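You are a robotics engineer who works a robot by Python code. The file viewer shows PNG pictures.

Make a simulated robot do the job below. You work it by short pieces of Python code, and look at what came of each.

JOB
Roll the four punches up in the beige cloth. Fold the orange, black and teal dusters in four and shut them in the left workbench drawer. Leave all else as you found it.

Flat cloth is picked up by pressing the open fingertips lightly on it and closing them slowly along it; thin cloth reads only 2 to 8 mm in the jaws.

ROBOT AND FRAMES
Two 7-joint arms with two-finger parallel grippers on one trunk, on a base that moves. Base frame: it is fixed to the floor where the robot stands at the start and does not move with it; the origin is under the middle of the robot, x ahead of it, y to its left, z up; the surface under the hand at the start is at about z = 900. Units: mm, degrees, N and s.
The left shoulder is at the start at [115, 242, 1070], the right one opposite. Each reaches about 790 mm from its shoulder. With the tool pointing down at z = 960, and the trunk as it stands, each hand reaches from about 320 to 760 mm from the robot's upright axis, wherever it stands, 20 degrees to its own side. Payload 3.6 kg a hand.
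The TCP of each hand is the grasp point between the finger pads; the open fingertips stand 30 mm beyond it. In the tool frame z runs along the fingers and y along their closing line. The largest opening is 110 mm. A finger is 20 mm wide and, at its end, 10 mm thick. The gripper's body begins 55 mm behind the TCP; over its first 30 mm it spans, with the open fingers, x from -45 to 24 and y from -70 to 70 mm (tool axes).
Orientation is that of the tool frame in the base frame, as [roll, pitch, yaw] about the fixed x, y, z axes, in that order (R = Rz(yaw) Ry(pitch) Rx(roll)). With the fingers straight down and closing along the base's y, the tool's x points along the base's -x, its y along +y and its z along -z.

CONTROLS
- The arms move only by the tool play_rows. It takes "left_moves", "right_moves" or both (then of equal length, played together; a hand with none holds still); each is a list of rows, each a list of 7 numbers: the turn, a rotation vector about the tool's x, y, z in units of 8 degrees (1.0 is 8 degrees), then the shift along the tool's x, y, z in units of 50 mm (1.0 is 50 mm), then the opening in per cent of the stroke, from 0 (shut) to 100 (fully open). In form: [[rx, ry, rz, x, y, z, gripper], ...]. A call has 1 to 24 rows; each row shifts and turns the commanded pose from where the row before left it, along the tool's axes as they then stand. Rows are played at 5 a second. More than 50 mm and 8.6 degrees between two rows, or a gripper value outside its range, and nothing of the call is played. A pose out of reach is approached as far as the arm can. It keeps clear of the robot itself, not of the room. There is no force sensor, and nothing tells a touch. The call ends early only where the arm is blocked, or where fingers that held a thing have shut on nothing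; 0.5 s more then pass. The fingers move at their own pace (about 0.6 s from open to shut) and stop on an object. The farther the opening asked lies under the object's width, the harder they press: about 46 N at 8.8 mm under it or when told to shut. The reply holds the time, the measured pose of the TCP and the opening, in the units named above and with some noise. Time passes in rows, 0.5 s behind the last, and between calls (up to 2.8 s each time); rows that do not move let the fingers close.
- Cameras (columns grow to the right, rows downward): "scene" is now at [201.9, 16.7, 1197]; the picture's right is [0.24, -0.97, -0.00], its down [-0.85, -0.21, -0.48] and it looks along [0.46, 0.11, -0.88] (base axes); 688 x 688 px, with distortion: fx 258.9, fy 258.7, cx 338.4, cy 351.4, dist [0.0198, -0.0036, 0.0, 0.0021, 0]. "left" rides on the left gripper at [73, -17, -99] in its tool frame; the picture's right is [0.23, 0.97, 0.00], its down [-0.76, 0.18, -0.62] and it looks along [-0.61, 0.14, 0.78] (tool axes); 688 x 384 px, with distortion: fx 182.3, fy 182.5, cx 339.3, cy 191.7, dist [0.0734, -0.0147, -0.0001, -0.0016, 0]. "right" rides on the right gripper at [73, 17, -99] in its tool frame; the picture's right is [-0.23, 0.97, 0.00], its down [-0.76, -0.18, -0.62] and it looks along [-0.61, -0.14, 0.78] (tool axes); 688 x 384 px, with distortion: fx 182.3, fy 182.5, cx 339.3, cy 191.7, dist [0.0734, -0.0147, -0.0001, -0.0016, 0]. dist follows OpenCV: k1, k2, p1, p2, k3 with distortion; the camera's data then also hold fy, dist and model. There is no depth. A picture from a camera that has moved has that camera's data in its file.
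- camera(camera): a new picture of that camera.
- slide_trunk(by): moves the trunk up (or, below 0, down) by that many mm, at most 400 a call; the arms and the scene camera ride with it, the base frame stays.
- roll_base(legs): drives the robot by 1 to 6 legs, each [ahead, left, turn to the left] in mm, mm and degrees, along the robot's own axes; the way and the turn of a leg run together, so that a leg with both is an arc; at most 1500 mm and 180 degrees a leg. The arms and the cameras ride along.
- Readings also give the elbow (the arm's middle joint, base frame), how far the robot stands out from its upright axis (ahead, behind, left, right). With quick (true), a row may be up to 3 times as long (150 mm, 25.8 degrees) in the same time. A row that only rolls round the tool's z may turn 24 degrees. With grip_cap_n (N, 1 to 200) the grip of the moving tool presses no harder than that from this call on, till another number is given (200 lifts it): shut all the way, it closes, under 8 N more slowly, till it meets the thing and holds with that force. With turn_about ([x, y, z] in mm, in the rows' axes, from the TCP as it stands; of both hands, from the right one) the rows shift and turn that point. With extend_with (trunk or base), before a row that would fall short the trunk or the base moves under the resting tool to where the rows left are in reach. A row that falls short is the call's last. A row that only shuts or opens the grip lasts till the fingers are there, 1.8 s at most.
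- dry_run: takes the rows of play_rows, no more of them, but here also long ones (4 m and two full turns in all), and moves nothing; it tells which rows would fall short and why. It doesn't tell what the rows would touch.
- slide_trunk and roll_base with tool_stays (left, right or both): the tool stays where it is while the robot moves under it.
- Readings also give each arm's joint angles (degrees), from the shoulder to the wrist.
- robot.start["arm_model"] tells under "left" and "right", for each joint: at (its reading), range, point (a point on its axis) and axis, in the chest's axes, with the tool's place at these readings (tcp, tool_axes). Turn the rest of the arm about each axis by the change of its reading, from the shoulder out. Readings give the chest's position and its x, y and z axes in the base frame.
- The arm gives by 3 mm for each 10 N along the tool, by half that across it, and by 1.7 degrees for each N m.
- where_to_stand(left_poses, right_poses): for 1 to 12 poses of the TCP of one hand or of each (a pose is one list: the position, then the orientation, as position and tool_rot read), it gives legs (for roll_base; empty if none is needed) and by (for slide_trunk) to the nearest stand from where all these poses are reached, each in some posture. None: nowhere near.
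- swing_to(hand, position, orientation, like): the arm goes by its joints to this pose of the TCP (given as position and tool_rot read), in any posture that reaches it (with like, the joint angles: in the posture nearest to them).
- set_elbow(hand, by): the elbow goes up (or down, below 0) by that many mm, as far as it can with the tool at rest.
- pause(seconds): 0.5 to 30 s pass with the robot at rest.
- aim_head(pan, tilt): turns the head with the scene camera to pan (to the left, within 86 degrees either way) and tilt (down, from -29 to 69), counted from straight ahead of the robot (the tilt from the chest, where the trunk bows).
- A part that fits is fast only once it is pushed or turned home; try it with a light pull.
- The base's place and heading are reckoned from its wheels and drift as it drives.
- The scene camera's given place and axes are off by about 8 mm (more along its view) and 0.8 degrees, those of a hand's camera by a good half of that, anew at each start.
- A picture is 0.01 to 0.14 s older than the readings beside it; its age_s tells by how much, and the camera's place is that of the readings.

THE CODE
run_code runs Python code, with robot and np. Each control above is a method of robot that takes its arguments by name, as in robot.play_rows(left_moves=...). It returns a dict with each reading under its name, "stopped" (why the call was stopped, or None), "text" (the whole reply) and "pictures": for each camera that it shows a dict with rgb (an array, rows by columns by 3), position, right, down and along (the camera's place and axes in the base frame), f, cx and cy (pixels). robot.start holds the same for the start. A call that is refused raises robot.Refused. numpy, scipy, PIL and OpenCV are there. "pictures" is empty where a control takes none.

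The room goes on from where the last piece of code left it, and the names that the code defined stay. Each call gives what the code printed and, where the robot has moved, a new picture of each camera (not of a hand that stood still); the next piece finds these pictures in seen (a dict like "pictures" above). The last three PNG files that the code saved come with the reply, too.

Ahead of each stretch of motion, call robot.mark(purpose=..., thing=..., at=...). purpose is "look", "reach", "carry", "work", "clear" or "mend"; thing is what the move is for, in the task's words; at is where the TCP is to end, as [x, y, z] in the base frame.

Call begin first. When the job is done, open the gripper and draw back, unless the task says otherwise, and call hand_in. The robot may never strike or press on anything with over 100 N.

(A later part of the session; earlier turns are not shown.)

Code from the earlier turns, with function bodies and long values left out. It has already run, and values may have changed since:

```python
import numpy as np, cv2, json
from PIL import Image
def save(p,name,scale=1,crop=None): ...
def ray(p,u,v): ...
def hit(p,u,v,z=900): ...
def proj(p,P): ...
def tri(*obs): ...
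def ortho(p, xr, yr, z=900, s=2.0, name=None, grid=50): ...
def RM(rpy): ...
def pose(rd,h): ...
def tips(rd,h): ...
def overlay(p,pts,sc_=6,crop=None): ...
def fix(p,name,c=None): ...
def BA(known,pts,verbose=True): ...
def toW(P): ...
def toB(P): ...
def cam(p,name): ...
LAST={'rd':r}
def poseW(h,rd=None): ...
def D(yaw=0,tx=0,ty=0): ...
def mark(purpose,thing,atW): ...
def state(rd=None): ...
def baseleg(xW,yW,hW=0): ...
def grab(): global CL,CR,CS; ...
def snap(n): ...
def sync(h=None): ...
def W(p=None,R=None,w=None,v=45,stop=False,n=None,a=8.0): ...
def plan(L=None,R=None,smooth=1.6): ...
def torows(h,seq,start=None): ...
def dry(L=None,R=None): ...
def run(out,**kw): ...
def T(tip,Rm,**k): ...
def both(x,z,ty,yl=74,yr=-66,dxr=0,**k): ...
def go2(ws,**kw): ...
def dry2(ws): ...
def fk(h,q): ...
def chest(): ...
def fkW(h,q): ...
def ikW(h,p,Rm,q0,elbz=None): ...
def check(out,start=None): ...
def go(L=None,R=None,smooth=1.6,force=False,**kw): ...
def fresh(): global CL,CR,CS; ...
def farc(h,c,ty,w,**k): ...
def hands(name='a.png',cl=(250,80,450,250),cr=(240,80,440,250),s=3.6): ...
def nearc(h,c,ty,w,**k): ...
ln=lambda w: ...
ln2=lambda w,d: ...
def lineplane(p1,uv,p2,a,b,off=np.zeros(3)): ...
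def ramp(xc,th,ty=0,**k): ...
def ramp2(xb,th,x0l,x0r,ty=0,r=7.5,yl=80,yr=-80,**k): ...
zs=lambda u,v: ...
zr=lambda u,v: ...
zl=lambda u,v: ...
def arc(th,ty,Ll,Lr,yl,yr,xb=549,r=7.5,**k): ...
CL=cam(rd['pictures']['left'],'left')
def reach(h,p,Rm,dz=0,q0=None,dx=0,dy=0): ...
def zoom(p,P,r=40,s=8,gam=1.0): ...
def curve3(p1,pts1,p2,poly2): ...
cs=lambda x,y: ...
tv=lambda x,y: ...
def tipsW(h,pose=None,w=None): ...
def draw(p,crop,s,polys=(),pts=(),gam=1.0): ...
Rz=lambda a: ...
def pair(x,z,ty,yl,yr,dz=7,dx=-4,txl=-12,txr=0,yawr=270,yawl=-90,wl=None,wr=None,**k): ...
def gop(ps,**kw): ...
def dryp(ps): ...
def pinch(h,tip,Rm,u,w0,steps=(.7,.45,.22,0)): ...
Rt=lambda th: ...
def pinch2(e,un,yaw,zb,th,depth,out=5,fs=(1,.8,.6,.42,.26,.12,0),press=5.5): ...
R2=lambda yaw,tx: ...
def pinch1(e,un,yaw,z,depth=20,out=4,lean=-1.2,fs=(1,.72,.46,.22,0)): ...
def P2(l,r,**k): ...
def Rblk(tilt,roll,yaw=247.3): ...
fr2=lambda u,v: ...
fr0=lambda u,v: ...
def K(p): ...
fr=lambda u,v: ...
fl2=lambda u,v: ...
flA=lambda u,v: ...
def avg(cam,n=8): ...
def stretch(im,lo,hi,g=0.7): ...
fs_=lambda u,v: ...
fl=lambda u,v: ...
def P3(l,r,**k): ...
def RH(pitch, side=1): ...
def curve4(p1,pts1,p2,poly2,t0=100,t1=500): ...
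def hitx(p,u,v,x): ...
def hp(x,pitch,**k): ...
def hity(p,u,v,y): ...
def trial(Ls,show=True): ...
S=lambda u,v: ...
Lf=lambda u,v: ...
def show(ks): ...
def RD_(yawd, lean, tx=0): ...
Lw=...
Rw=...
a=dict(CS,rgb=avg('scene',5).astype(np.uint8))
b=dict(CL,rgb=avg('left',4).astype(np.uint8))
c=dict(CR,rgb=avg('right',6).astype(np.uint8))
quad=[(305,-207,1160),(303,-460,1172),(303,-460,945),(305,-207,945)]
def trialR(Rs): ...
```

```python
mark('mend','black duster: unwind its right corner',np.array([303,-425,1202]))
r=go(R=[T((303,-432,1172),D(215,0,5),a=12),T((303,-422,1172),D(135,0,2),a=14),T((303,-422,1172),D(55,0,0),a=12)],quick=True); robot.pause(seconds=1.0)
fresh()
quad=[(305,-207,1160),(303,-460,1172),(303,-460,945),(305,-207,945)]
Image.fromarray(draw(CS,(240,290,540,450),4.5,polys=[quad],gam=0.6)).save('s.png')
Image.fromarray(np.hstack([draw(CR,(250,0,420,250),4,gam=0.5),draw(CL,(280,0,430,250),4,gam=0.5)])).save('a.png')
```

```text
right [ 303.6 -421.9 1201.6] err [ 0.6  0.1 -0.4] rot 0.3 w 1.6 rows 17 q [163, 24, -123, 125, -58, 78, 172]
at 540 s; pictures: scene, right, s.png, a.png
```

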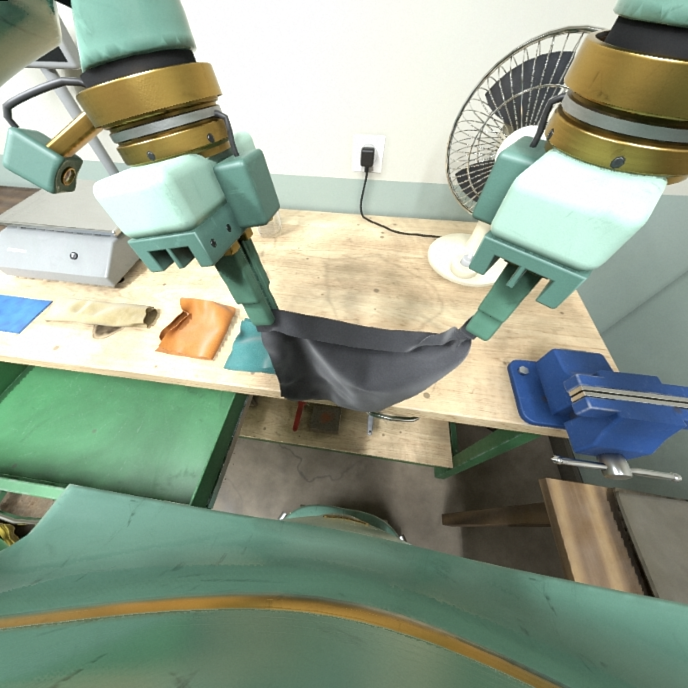

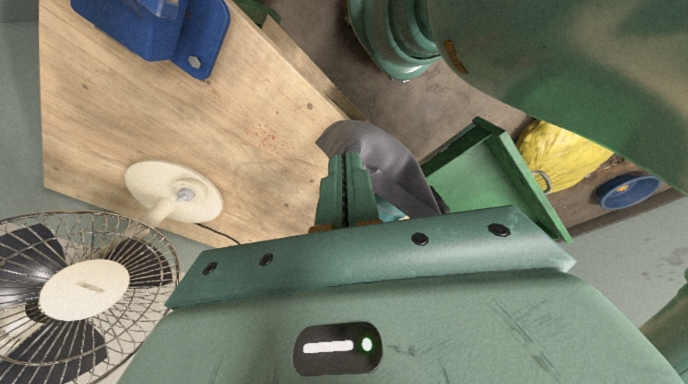

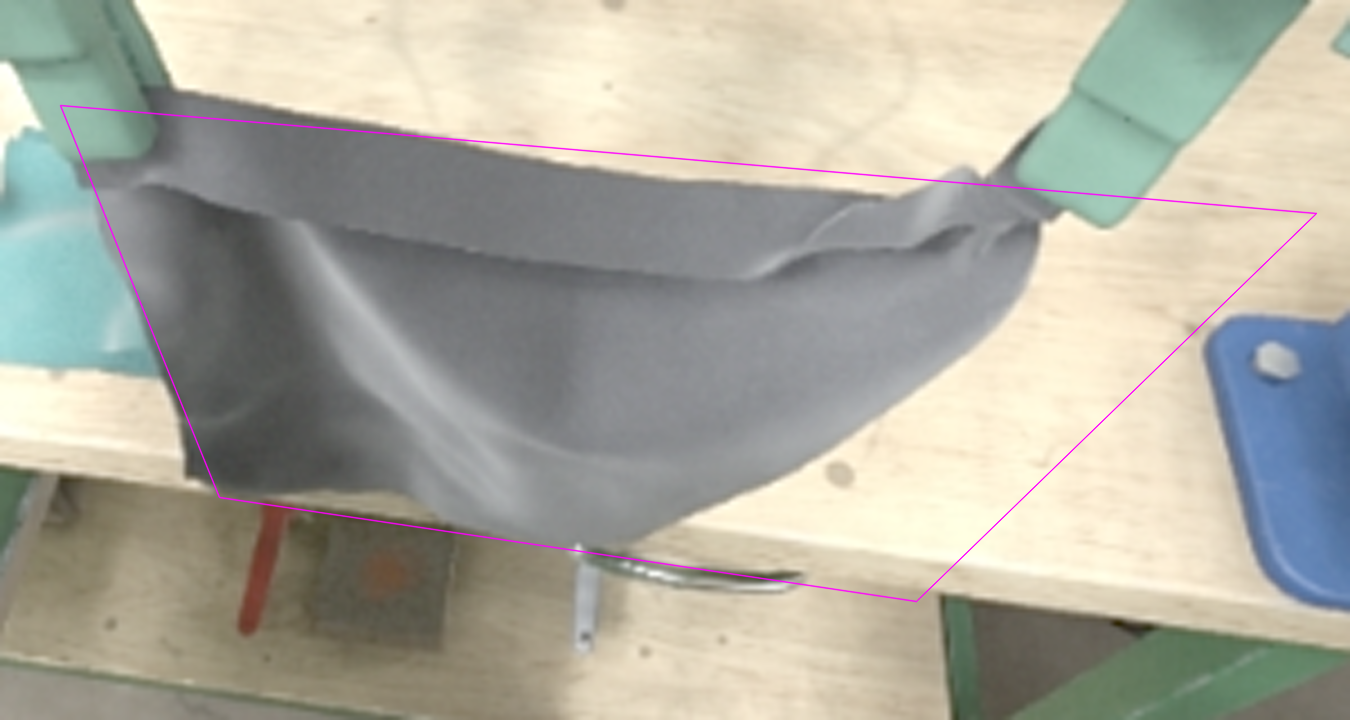

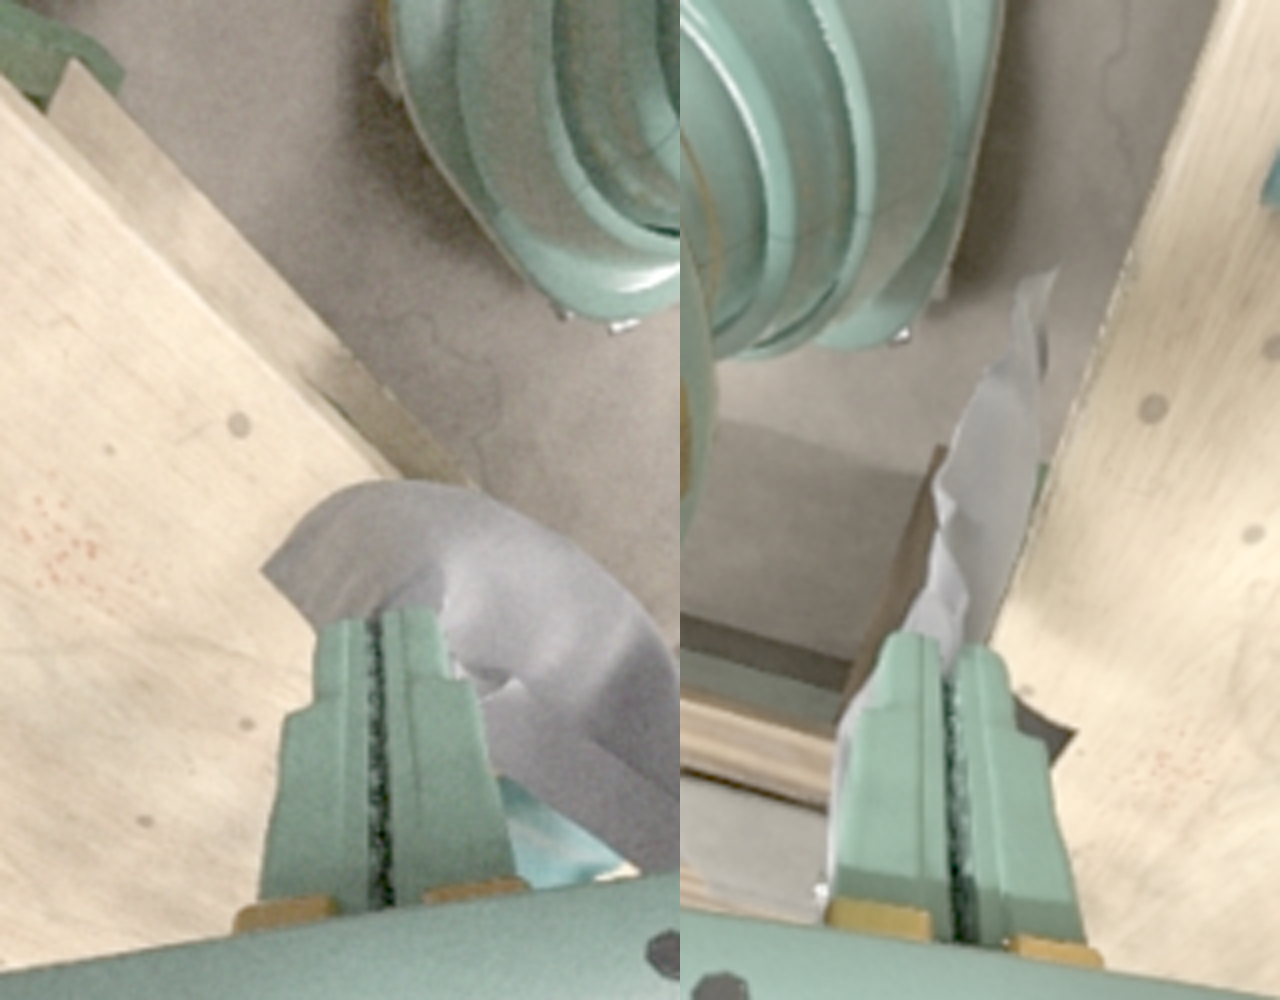

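```python
print('NR',tri((CR,315.5,142.5),(CL,379,182.5)))
print('NL',tri((CS,240+188/4.5-.5,290+477/4.5-.5),(CL,280+(1058-680)/4-.5,268/4-.5)))
for yw,tx,ty in ((40,0,20),(30,0,30),(30,20,20),(20,30,0),(30,-20,20),(20,0,-25),(20,20,-20),(10,35,-20)):
    print(yw,tx,ty); trialR([T((303,-430,1172),D(yw,tx,ty),a=8)])
```

```text
NR (array([ 395.9, -409.1,  959.6]), [1.7, 1.7])
NL (array([ 306. , -199. ,  961.6]), [1.7, 1.7])
40 0 20
4 True
30 0 30
5 True
30 20 20
5 True
20 30 0
DRY: right hand would fall short: row 2, 3, 4, 5, 6 (row 2: joint 1, 7 at its end (1 is at the shoulder); short by 2.0 mm and 3.0 degrees; another posture of the arm reaches the last pose; with extend_with the robot looks for a place from which the rows are in reach)
6 False
30 -20 20
5 True
20 0 -25
DRY: right hand would fall short: row 1, 2, 3, 4, 5, 6 (row 1: joint 1, 7 at its end (1 is at the shoulder); short by 2.0 mm and 4.0 degrees; another posture of the arm reaches the last pose; with extend_with the robot looks for a place from which the rows are in reach)
6 False
20 20 -20
DRY: right hand would fall short: row 2, 3, 4, 5, 6 (row 2: joint 1, 7 at its end (1 is at the shoulder); short by 4.0 mm and 7.0 degrees; the last pose is in reach with the trunk moved by -50.0 mm; with extend_with the robot looks for a place from which the rows are in reach)
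6 False
10 35 -20
DRY: right hand would fall short: row 2, 3, 4, 5, 6, 7 (row 2: joint 1, 7 at its end (1 is at the shoulder); short by 5.0 mm and 8.0 degrees; the last pose is in reach with the trunk moved by -100.0 mm; with extend_with the robot looks for a place from which the rows are in reach)
7 False
at 540 s; pictures: scene
```

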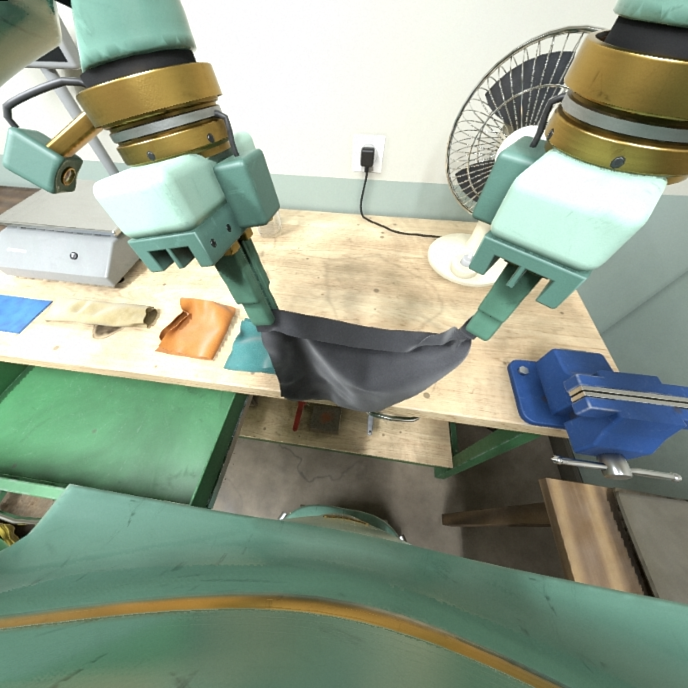

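```python
mark('mend','black duster: unwind its right corner',np.array([285,-434,1195]))
r=go(L=[T((272,-218,1160),D(-90,-12,12),v=10)],R=[T((270,-434,1168),D(32,5,32),a=7)]); robot.pause(seconds=1.0)
fresh()
quad=[(272,-205,1160),(270,-460,1172),(270,-460,945),(272,-205,945)]
Image.fromarray(draw(CS,(230,310,540,470),4.3,polys=[quad],gam=0.6)).save('s.png')
Image.fromarray(np.hstack([draw(CR,(250,0,450,250),4,gam=0.5),draw(CL,(280,0,430,250),4,gam=0.5)])).save('a.png')
```

```text
left [ 277.1 -212.3 1188.7] err [-1.  -0.5 -0. ] rot 0.3 w 2.4 rows 6 q [106, 41, -67, 130, 164, -114, 45]
right [ 286.5 -436.1 1193.7] err [0.7 0.5 0.4] rot 0.1 w 1.6 rows 6 q [153, 26, -130, 116, -44, 95, 173]
at 544 s; pictures: scene, right, left, s.png, a.png
```

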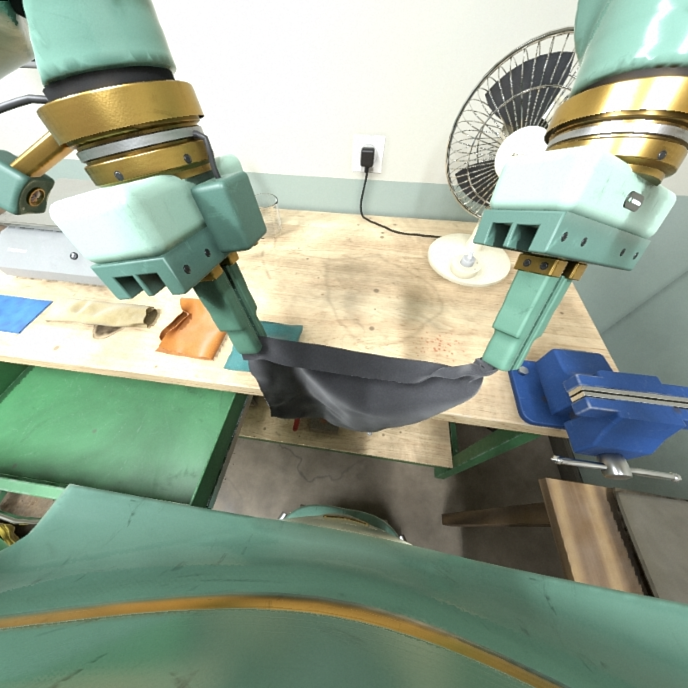

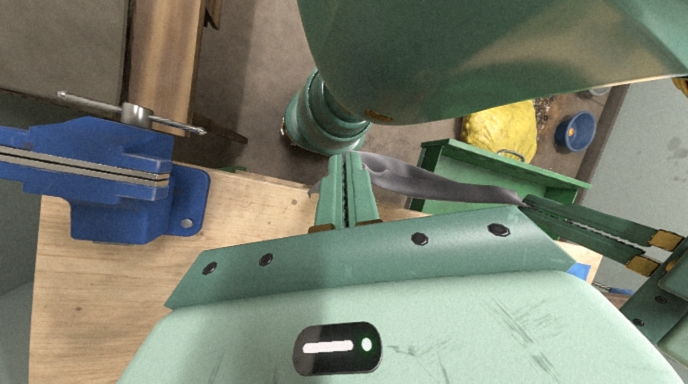

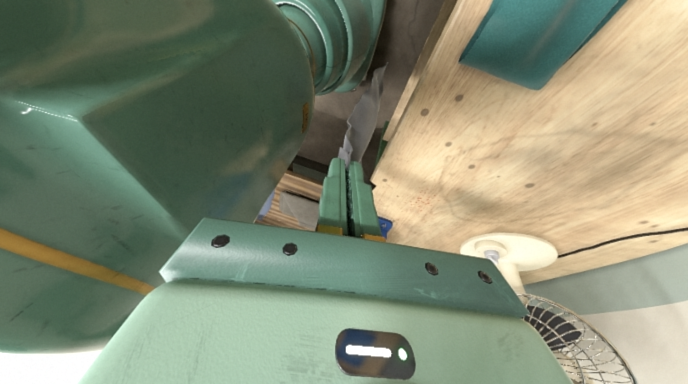

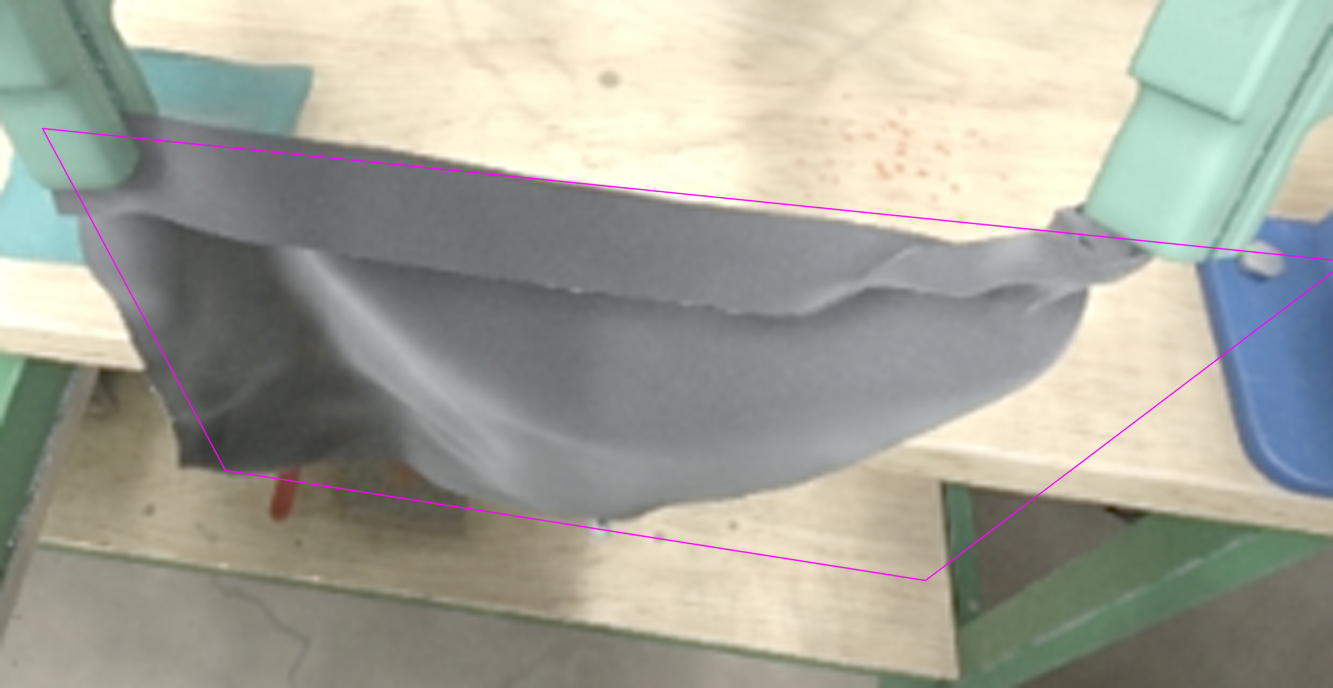

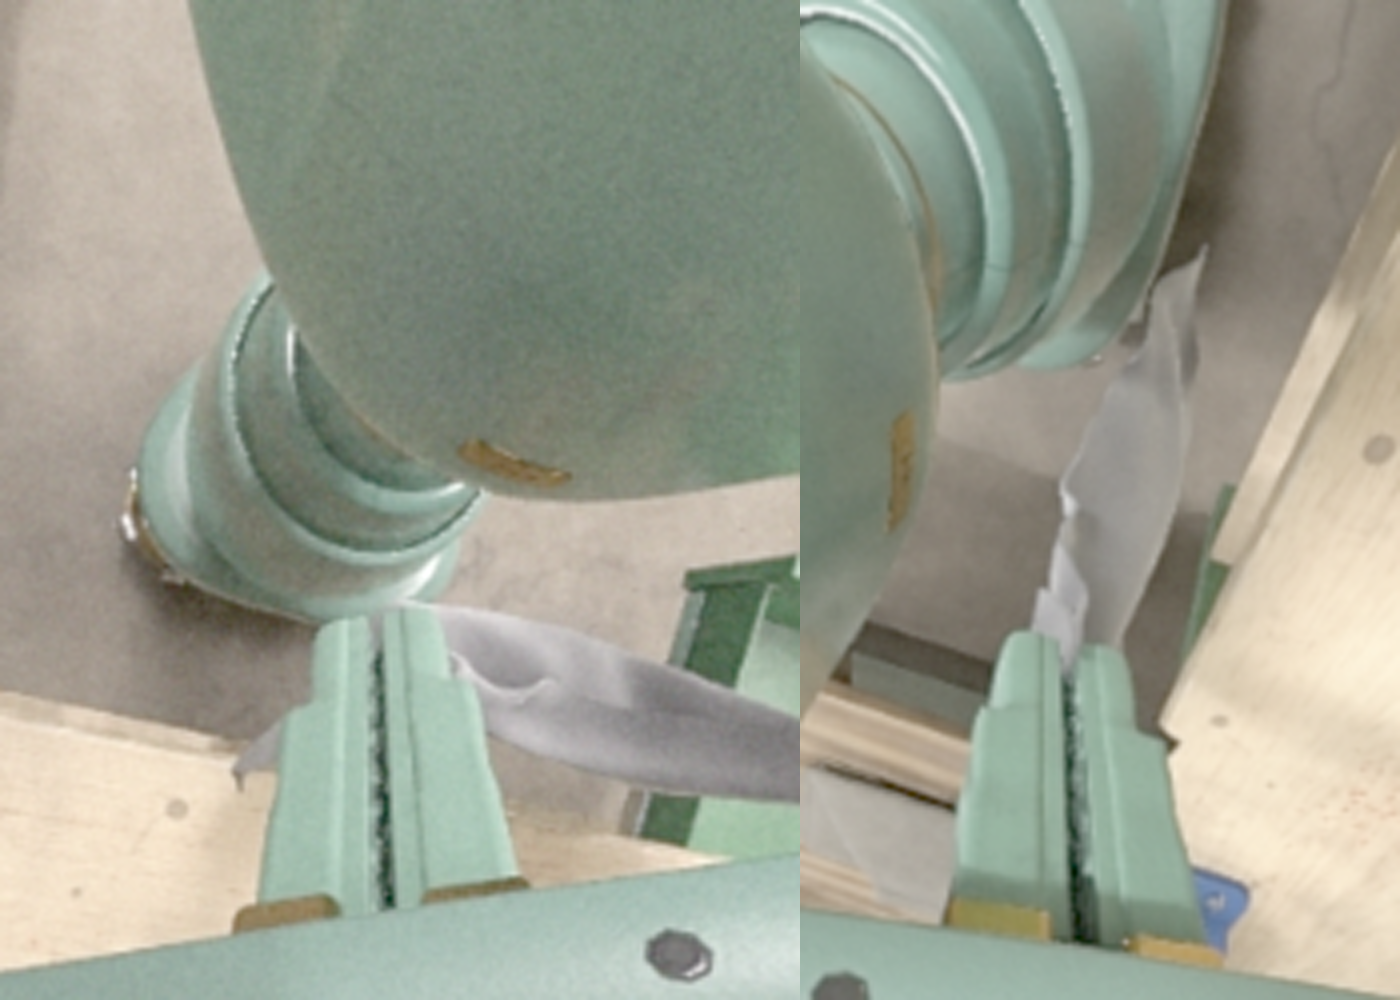

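```python
print('NR',tri((CR,310,197),(CL,375,185.5)))
def P4(l,r,**k): return T(l[:3],D(*l[3:]),**k),T(r[:3],D(*r[3:]),**k)
ps=[P4((264,-218,1110,-90,-12,12),(258,-437,1118,34,5,32),v=22),
    P4((268,-218,1040,-90,-12,12),(262,-438,1048,36,5,32),v=22),
    P4((290,-218,1000,-90,-12,12),(286,-438,1008,36,5,32),v=22)]
ps2=[P4((348,-218,962,-90,-12,14),(346,-438,972,36,5,30),v=28),
    P4((440,-217,940,-90,-12,14),(440,-437,950,36,5,22),v=30),
    P4((530,-216,932,-90,-12,8),(532,-436,944,36,5,10),v=30),
    P4((572,-215,928,-90,-12,2),(576,-435,940,36,5,2),v=22)]
out=plan([p[0] for p in ps+ps2],[p[1] for p in ps+ps2]); print(check(out))
```

```text
NR (array([ 341.5, -427.3,  949.1]), [3.7, 3.7])
True
at 544 s; pictures: scene
```

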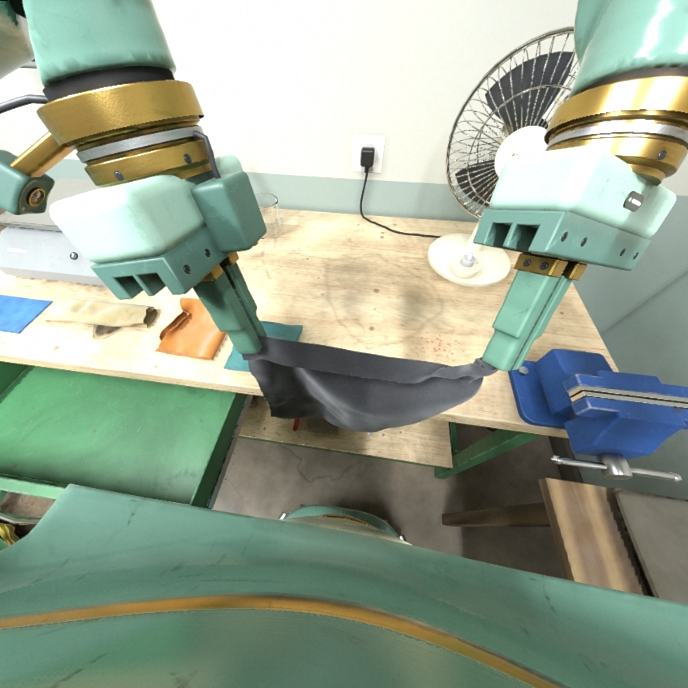

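```python
ps=[P4((262,-226,1112,-90,-12,12),(255,-445,1120,34,5,32),v=22),
    P4((268,-232,1040,-90,-12,12),(260,-452,1048,36,5,32),v=22),
    P4((290,-232,1000,-90,-12,12),(286,-452,1008,36,5,32),v=22),
    P4((348,-232,964,-90,-12,14),(346,-452,974,36,5,30),v=24),
    P4((410,-231,946,-90,-12,14),(410,-451,956,36,5,24),v=22)]
mark('mend','black duster: draw it flat over the bench edge',np.array([572,-228,958]))
r=gop(ps)
fresh()
Image.fromarray(draw(CS,(260,290,520,470),5,gam=0.6)).save('s.png')
```

```text
left [ 416.6 -224.7  974.1] err [-0.5  0.  -0.4] rot 0.3 w 2.4 rows 14 q [73, 33, -72, 104, 127, -114, 17]
right [ 422.  -453.3  983.7] err [-0.2  0.3  0.4] rot 0.2 w 1.6 rows 14 q [124, 14, -145, 94, -51, 71, 162]
at 548 s; pictures: scene, right, left, s.png
```

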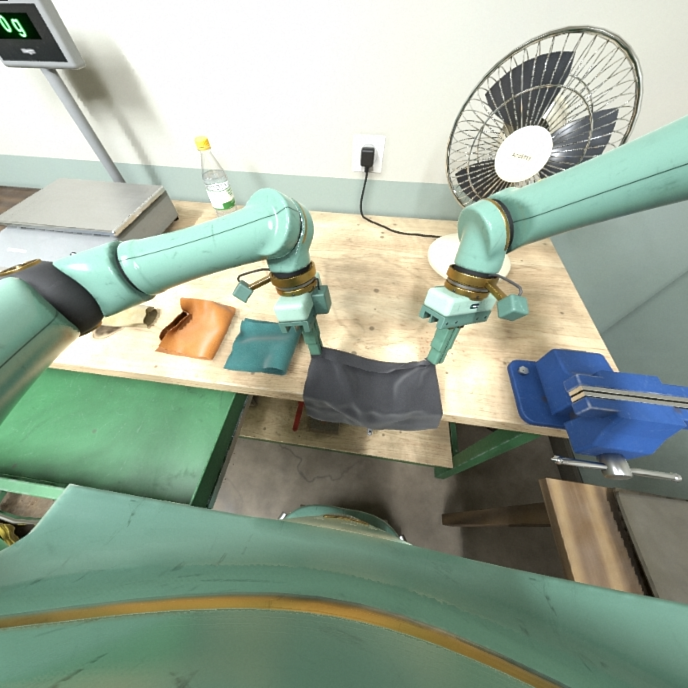

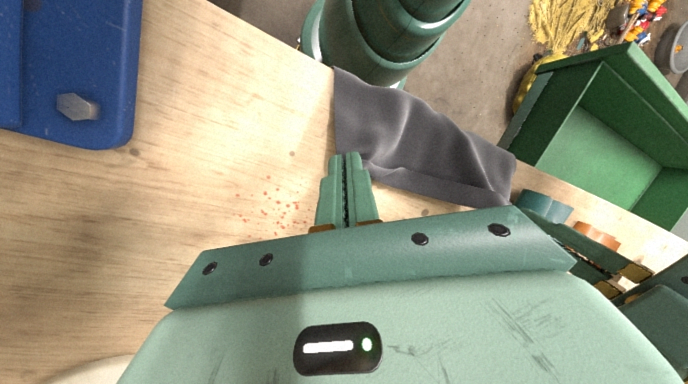

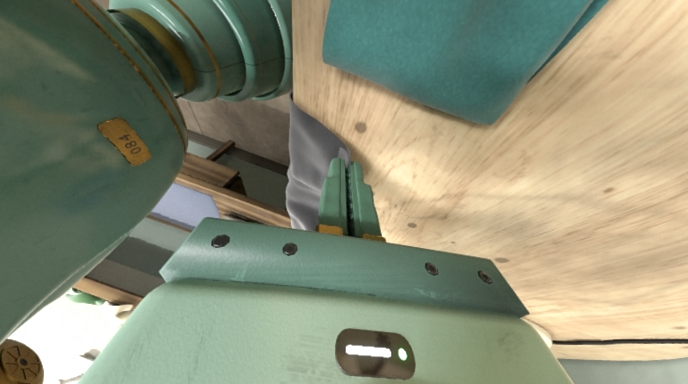

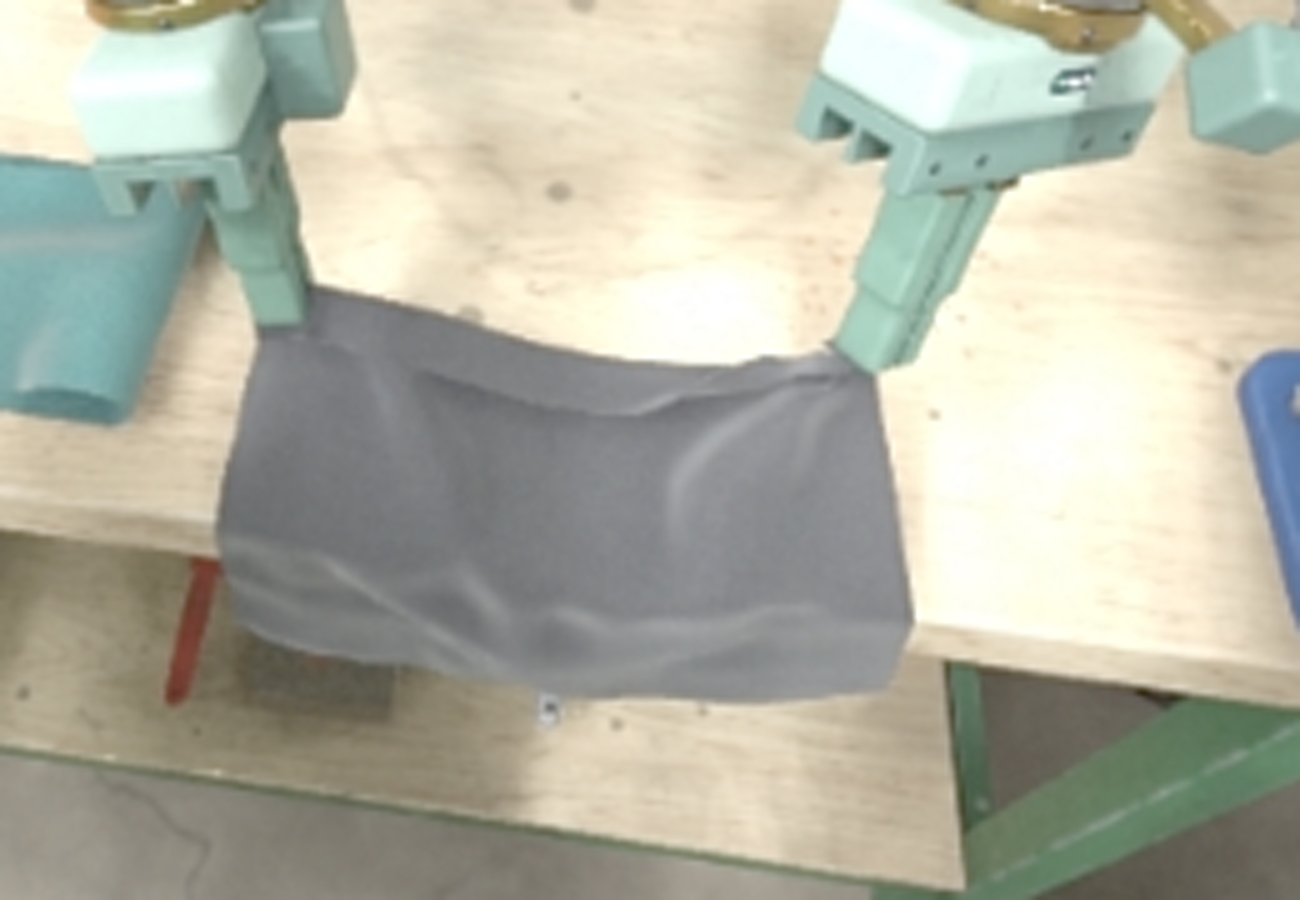

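```python
ps=[P4((470,-229,937,-90,-12,12),(470,-451,947,36,5,18),v=24),
    P4((535,-228,932,-90,-12,8),(534,-451,943,36,5,10),v=26),
    P4((578,-227,928,-90,-12,2),(576,-451,939,36,5,2),v=18)]
r=gop(ps)
fresh()
Image.fromarray(draw(CS,(260,250,520,430),5,gam=0.6)).save('s.png')
ortho(CS,(320,660),(-520,-140),z=901,s=3,name='o1.png',grid=20);
```

```text
left [ 578.5 -221.4  958.5] err [-0.5 -0.6  1.2] rot 0.3 w 2.4 rows 8 q [74, 18, -64, 66, 109, -111, -12]
right [ 577.2 -453.8  969.1] err [ 0.2 -0.2  0.2] rot 0.2 w 1.6 rows 8 q [111, 13, -133, 66, -72, 72, 160]
at 550 s; pictures: scene, right, left, s.png, o1.png
```

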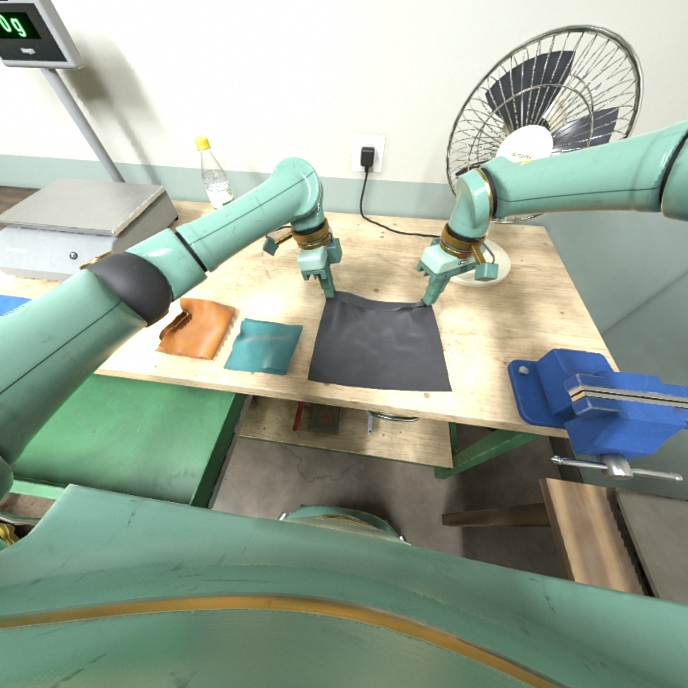

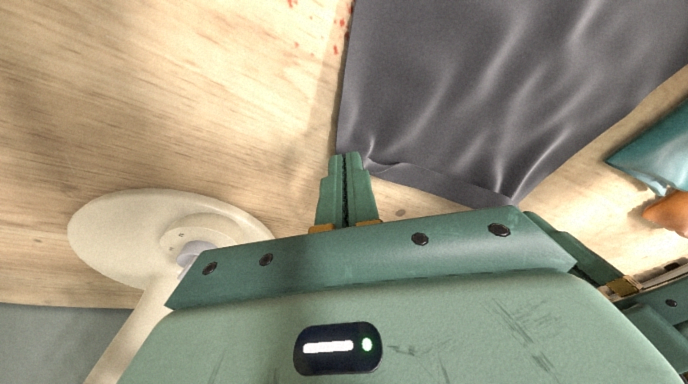

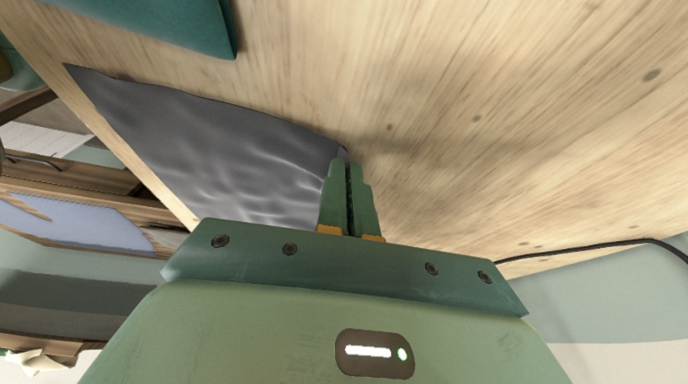

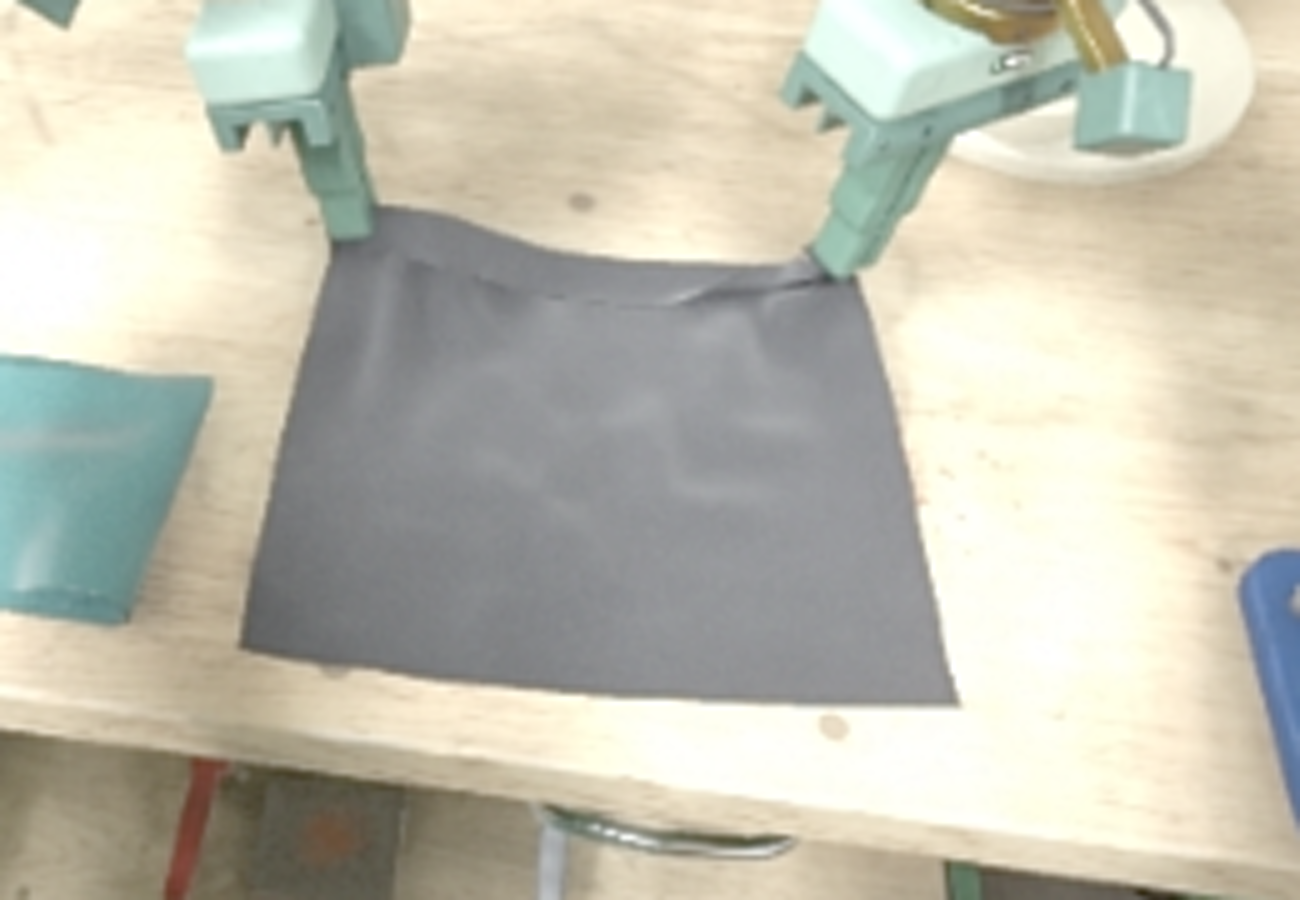

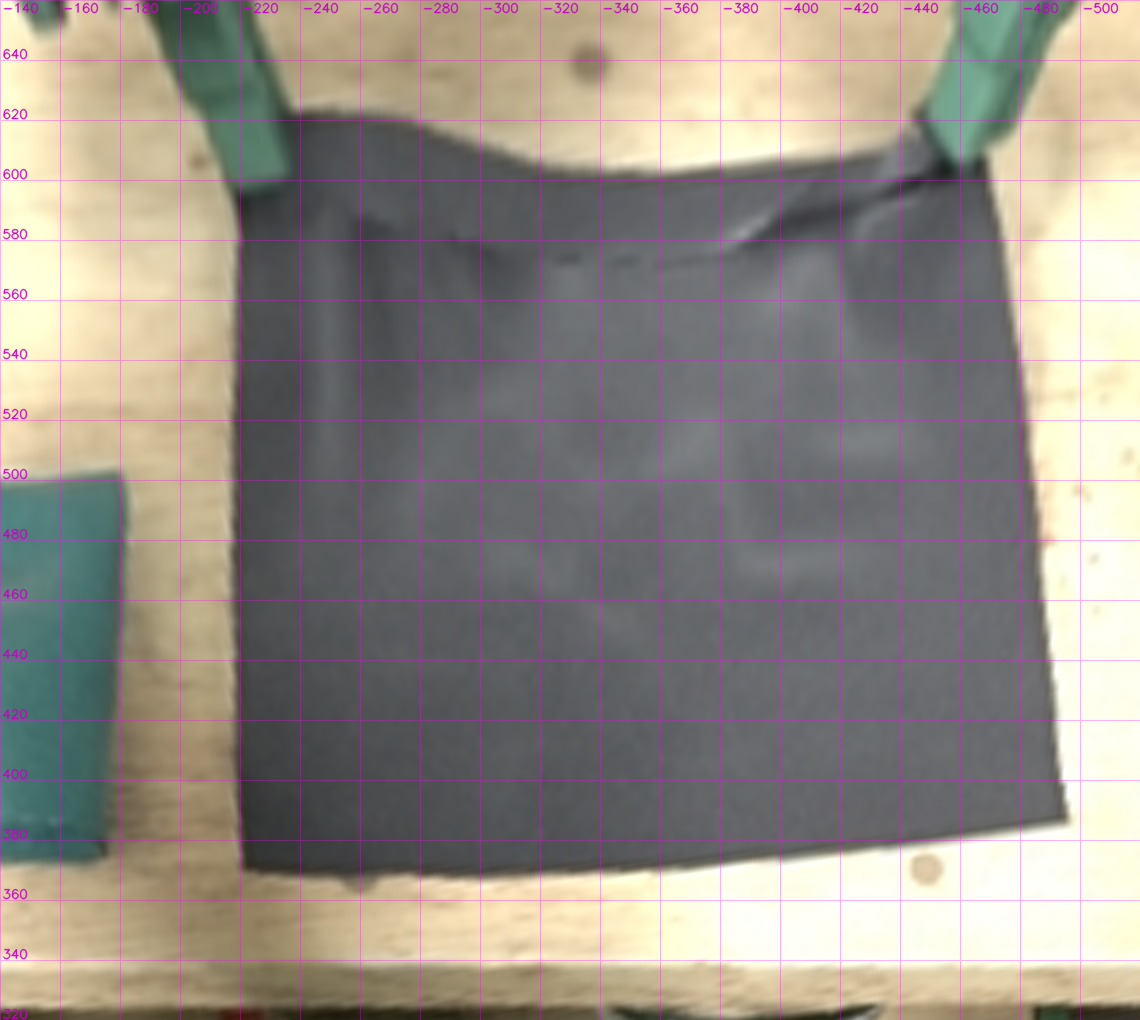

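```python
ps=[P4((560,-229,958,-90,-12,6),(562,-455,966,36,5,8),v=22),
    P4((528,-231,985,-90,-12,14),(533,-459,992,36,5,16),v=22),
    P4((492,-232,990,-90,-12,24),(499,-462,997,36,5,25),v=20),
    P4((455,-233,970,-90,-12,32),(464,-464,976,36,5,32),v=18)]
mark('mend','black duster: first fold',np.array([425,-230,938]))
r=gop(ps)
fresh()
Image.fromarray(draw(CS,(260,250,520,430),5,gam=0.6)).save('s.png')
```

```text
left [ 470.5 -226.8  995. ] err [-0.  -0.   0.1] rot 0.2 w 2.4 rows 8 q [81, 22, -77, 72, 153, -130, 13]
right [ 480.2 -467.1 1001.2] err [ 0.3 -0.5 -0.1] rot 0.2 w 1.6 rows 8 q [110, 17, -128, 68, -73, 106, 146]
at 553 s; pictures: scene, right, left, s.png
```

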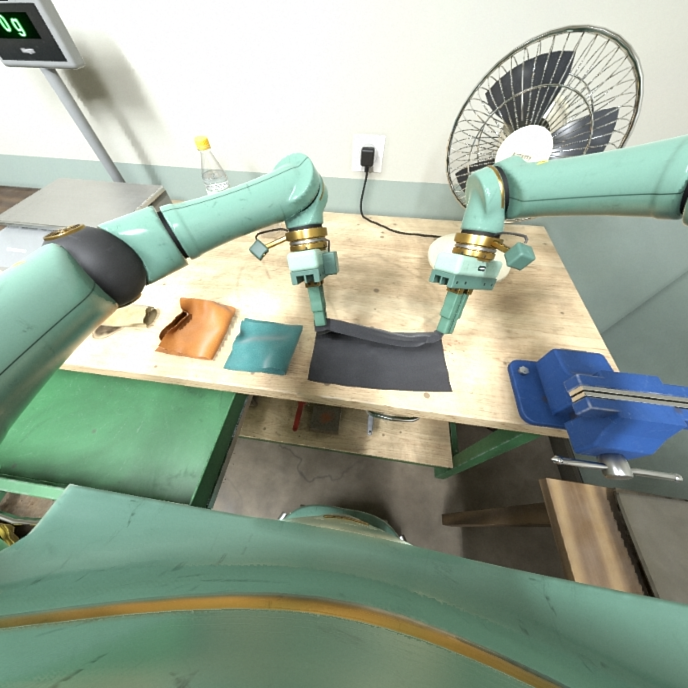

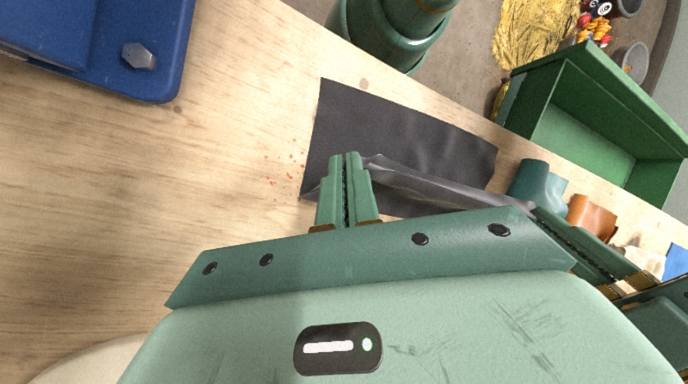

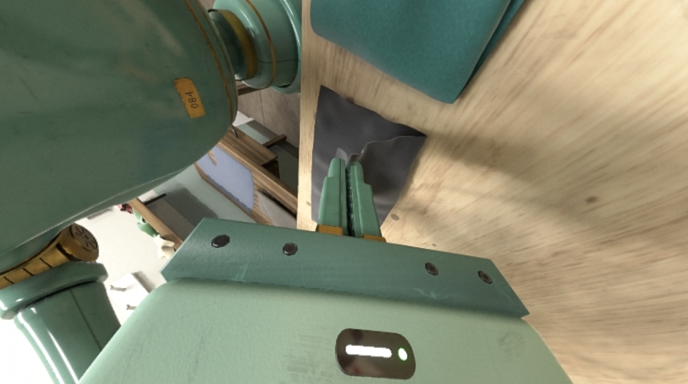

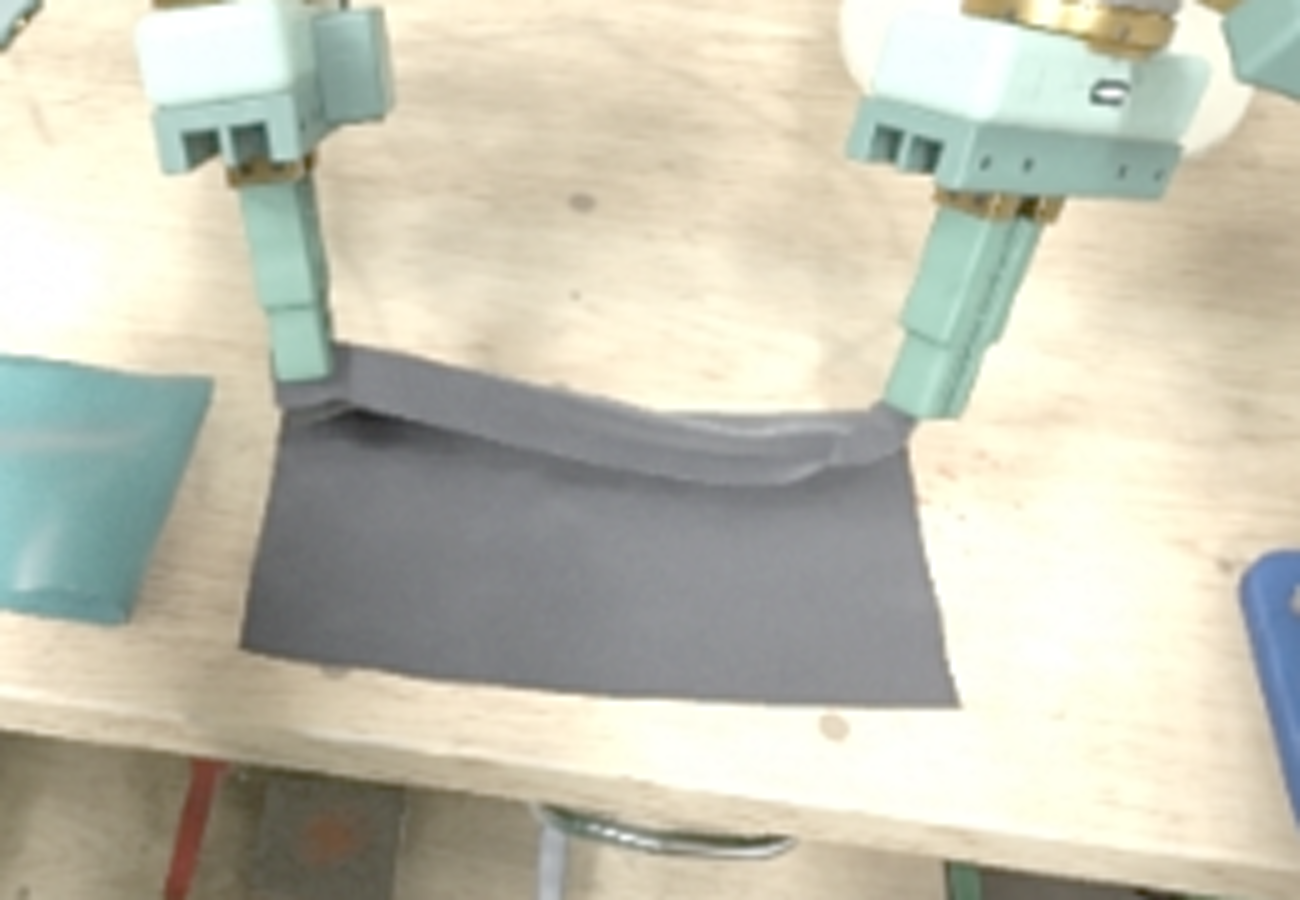

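```python
ps=[P4((432,-233,952,-90,-12,36),(440,-465,957,26,5,36),v=14),
    P4((414,-233,934,-90,-12,38),(423,-466,939,18,5,38),v=12)]
r=gop(ps)
fresh()
Image.fromarray(draw(CS,(280,290,490,410),6,gam=0.6)).save('s.png')
Image.fromarray(np.hstack([draw(CR,(270,40,540,240),3.5,gam=0.5),draw(CL,(280,40,450,240),3.5,gam=0.5)])).save('a.png')
```

```text
left [ 432.  -227.2  956.9] err [-0.1 -0.4 -0.2] rot 0.2 w 2.4 rows 5 q [76, 24, -78, 77, 153, -126, 13]
right [ 441.4 -468.8  962.8] err [ 0.  -0.2  0.2] rot 0.1 w 1.8 rows 5 q [106, 19, -130, 74, -70, 102, 168]
at 555 s; pictures: scene, right, left, s.png, a.png
```

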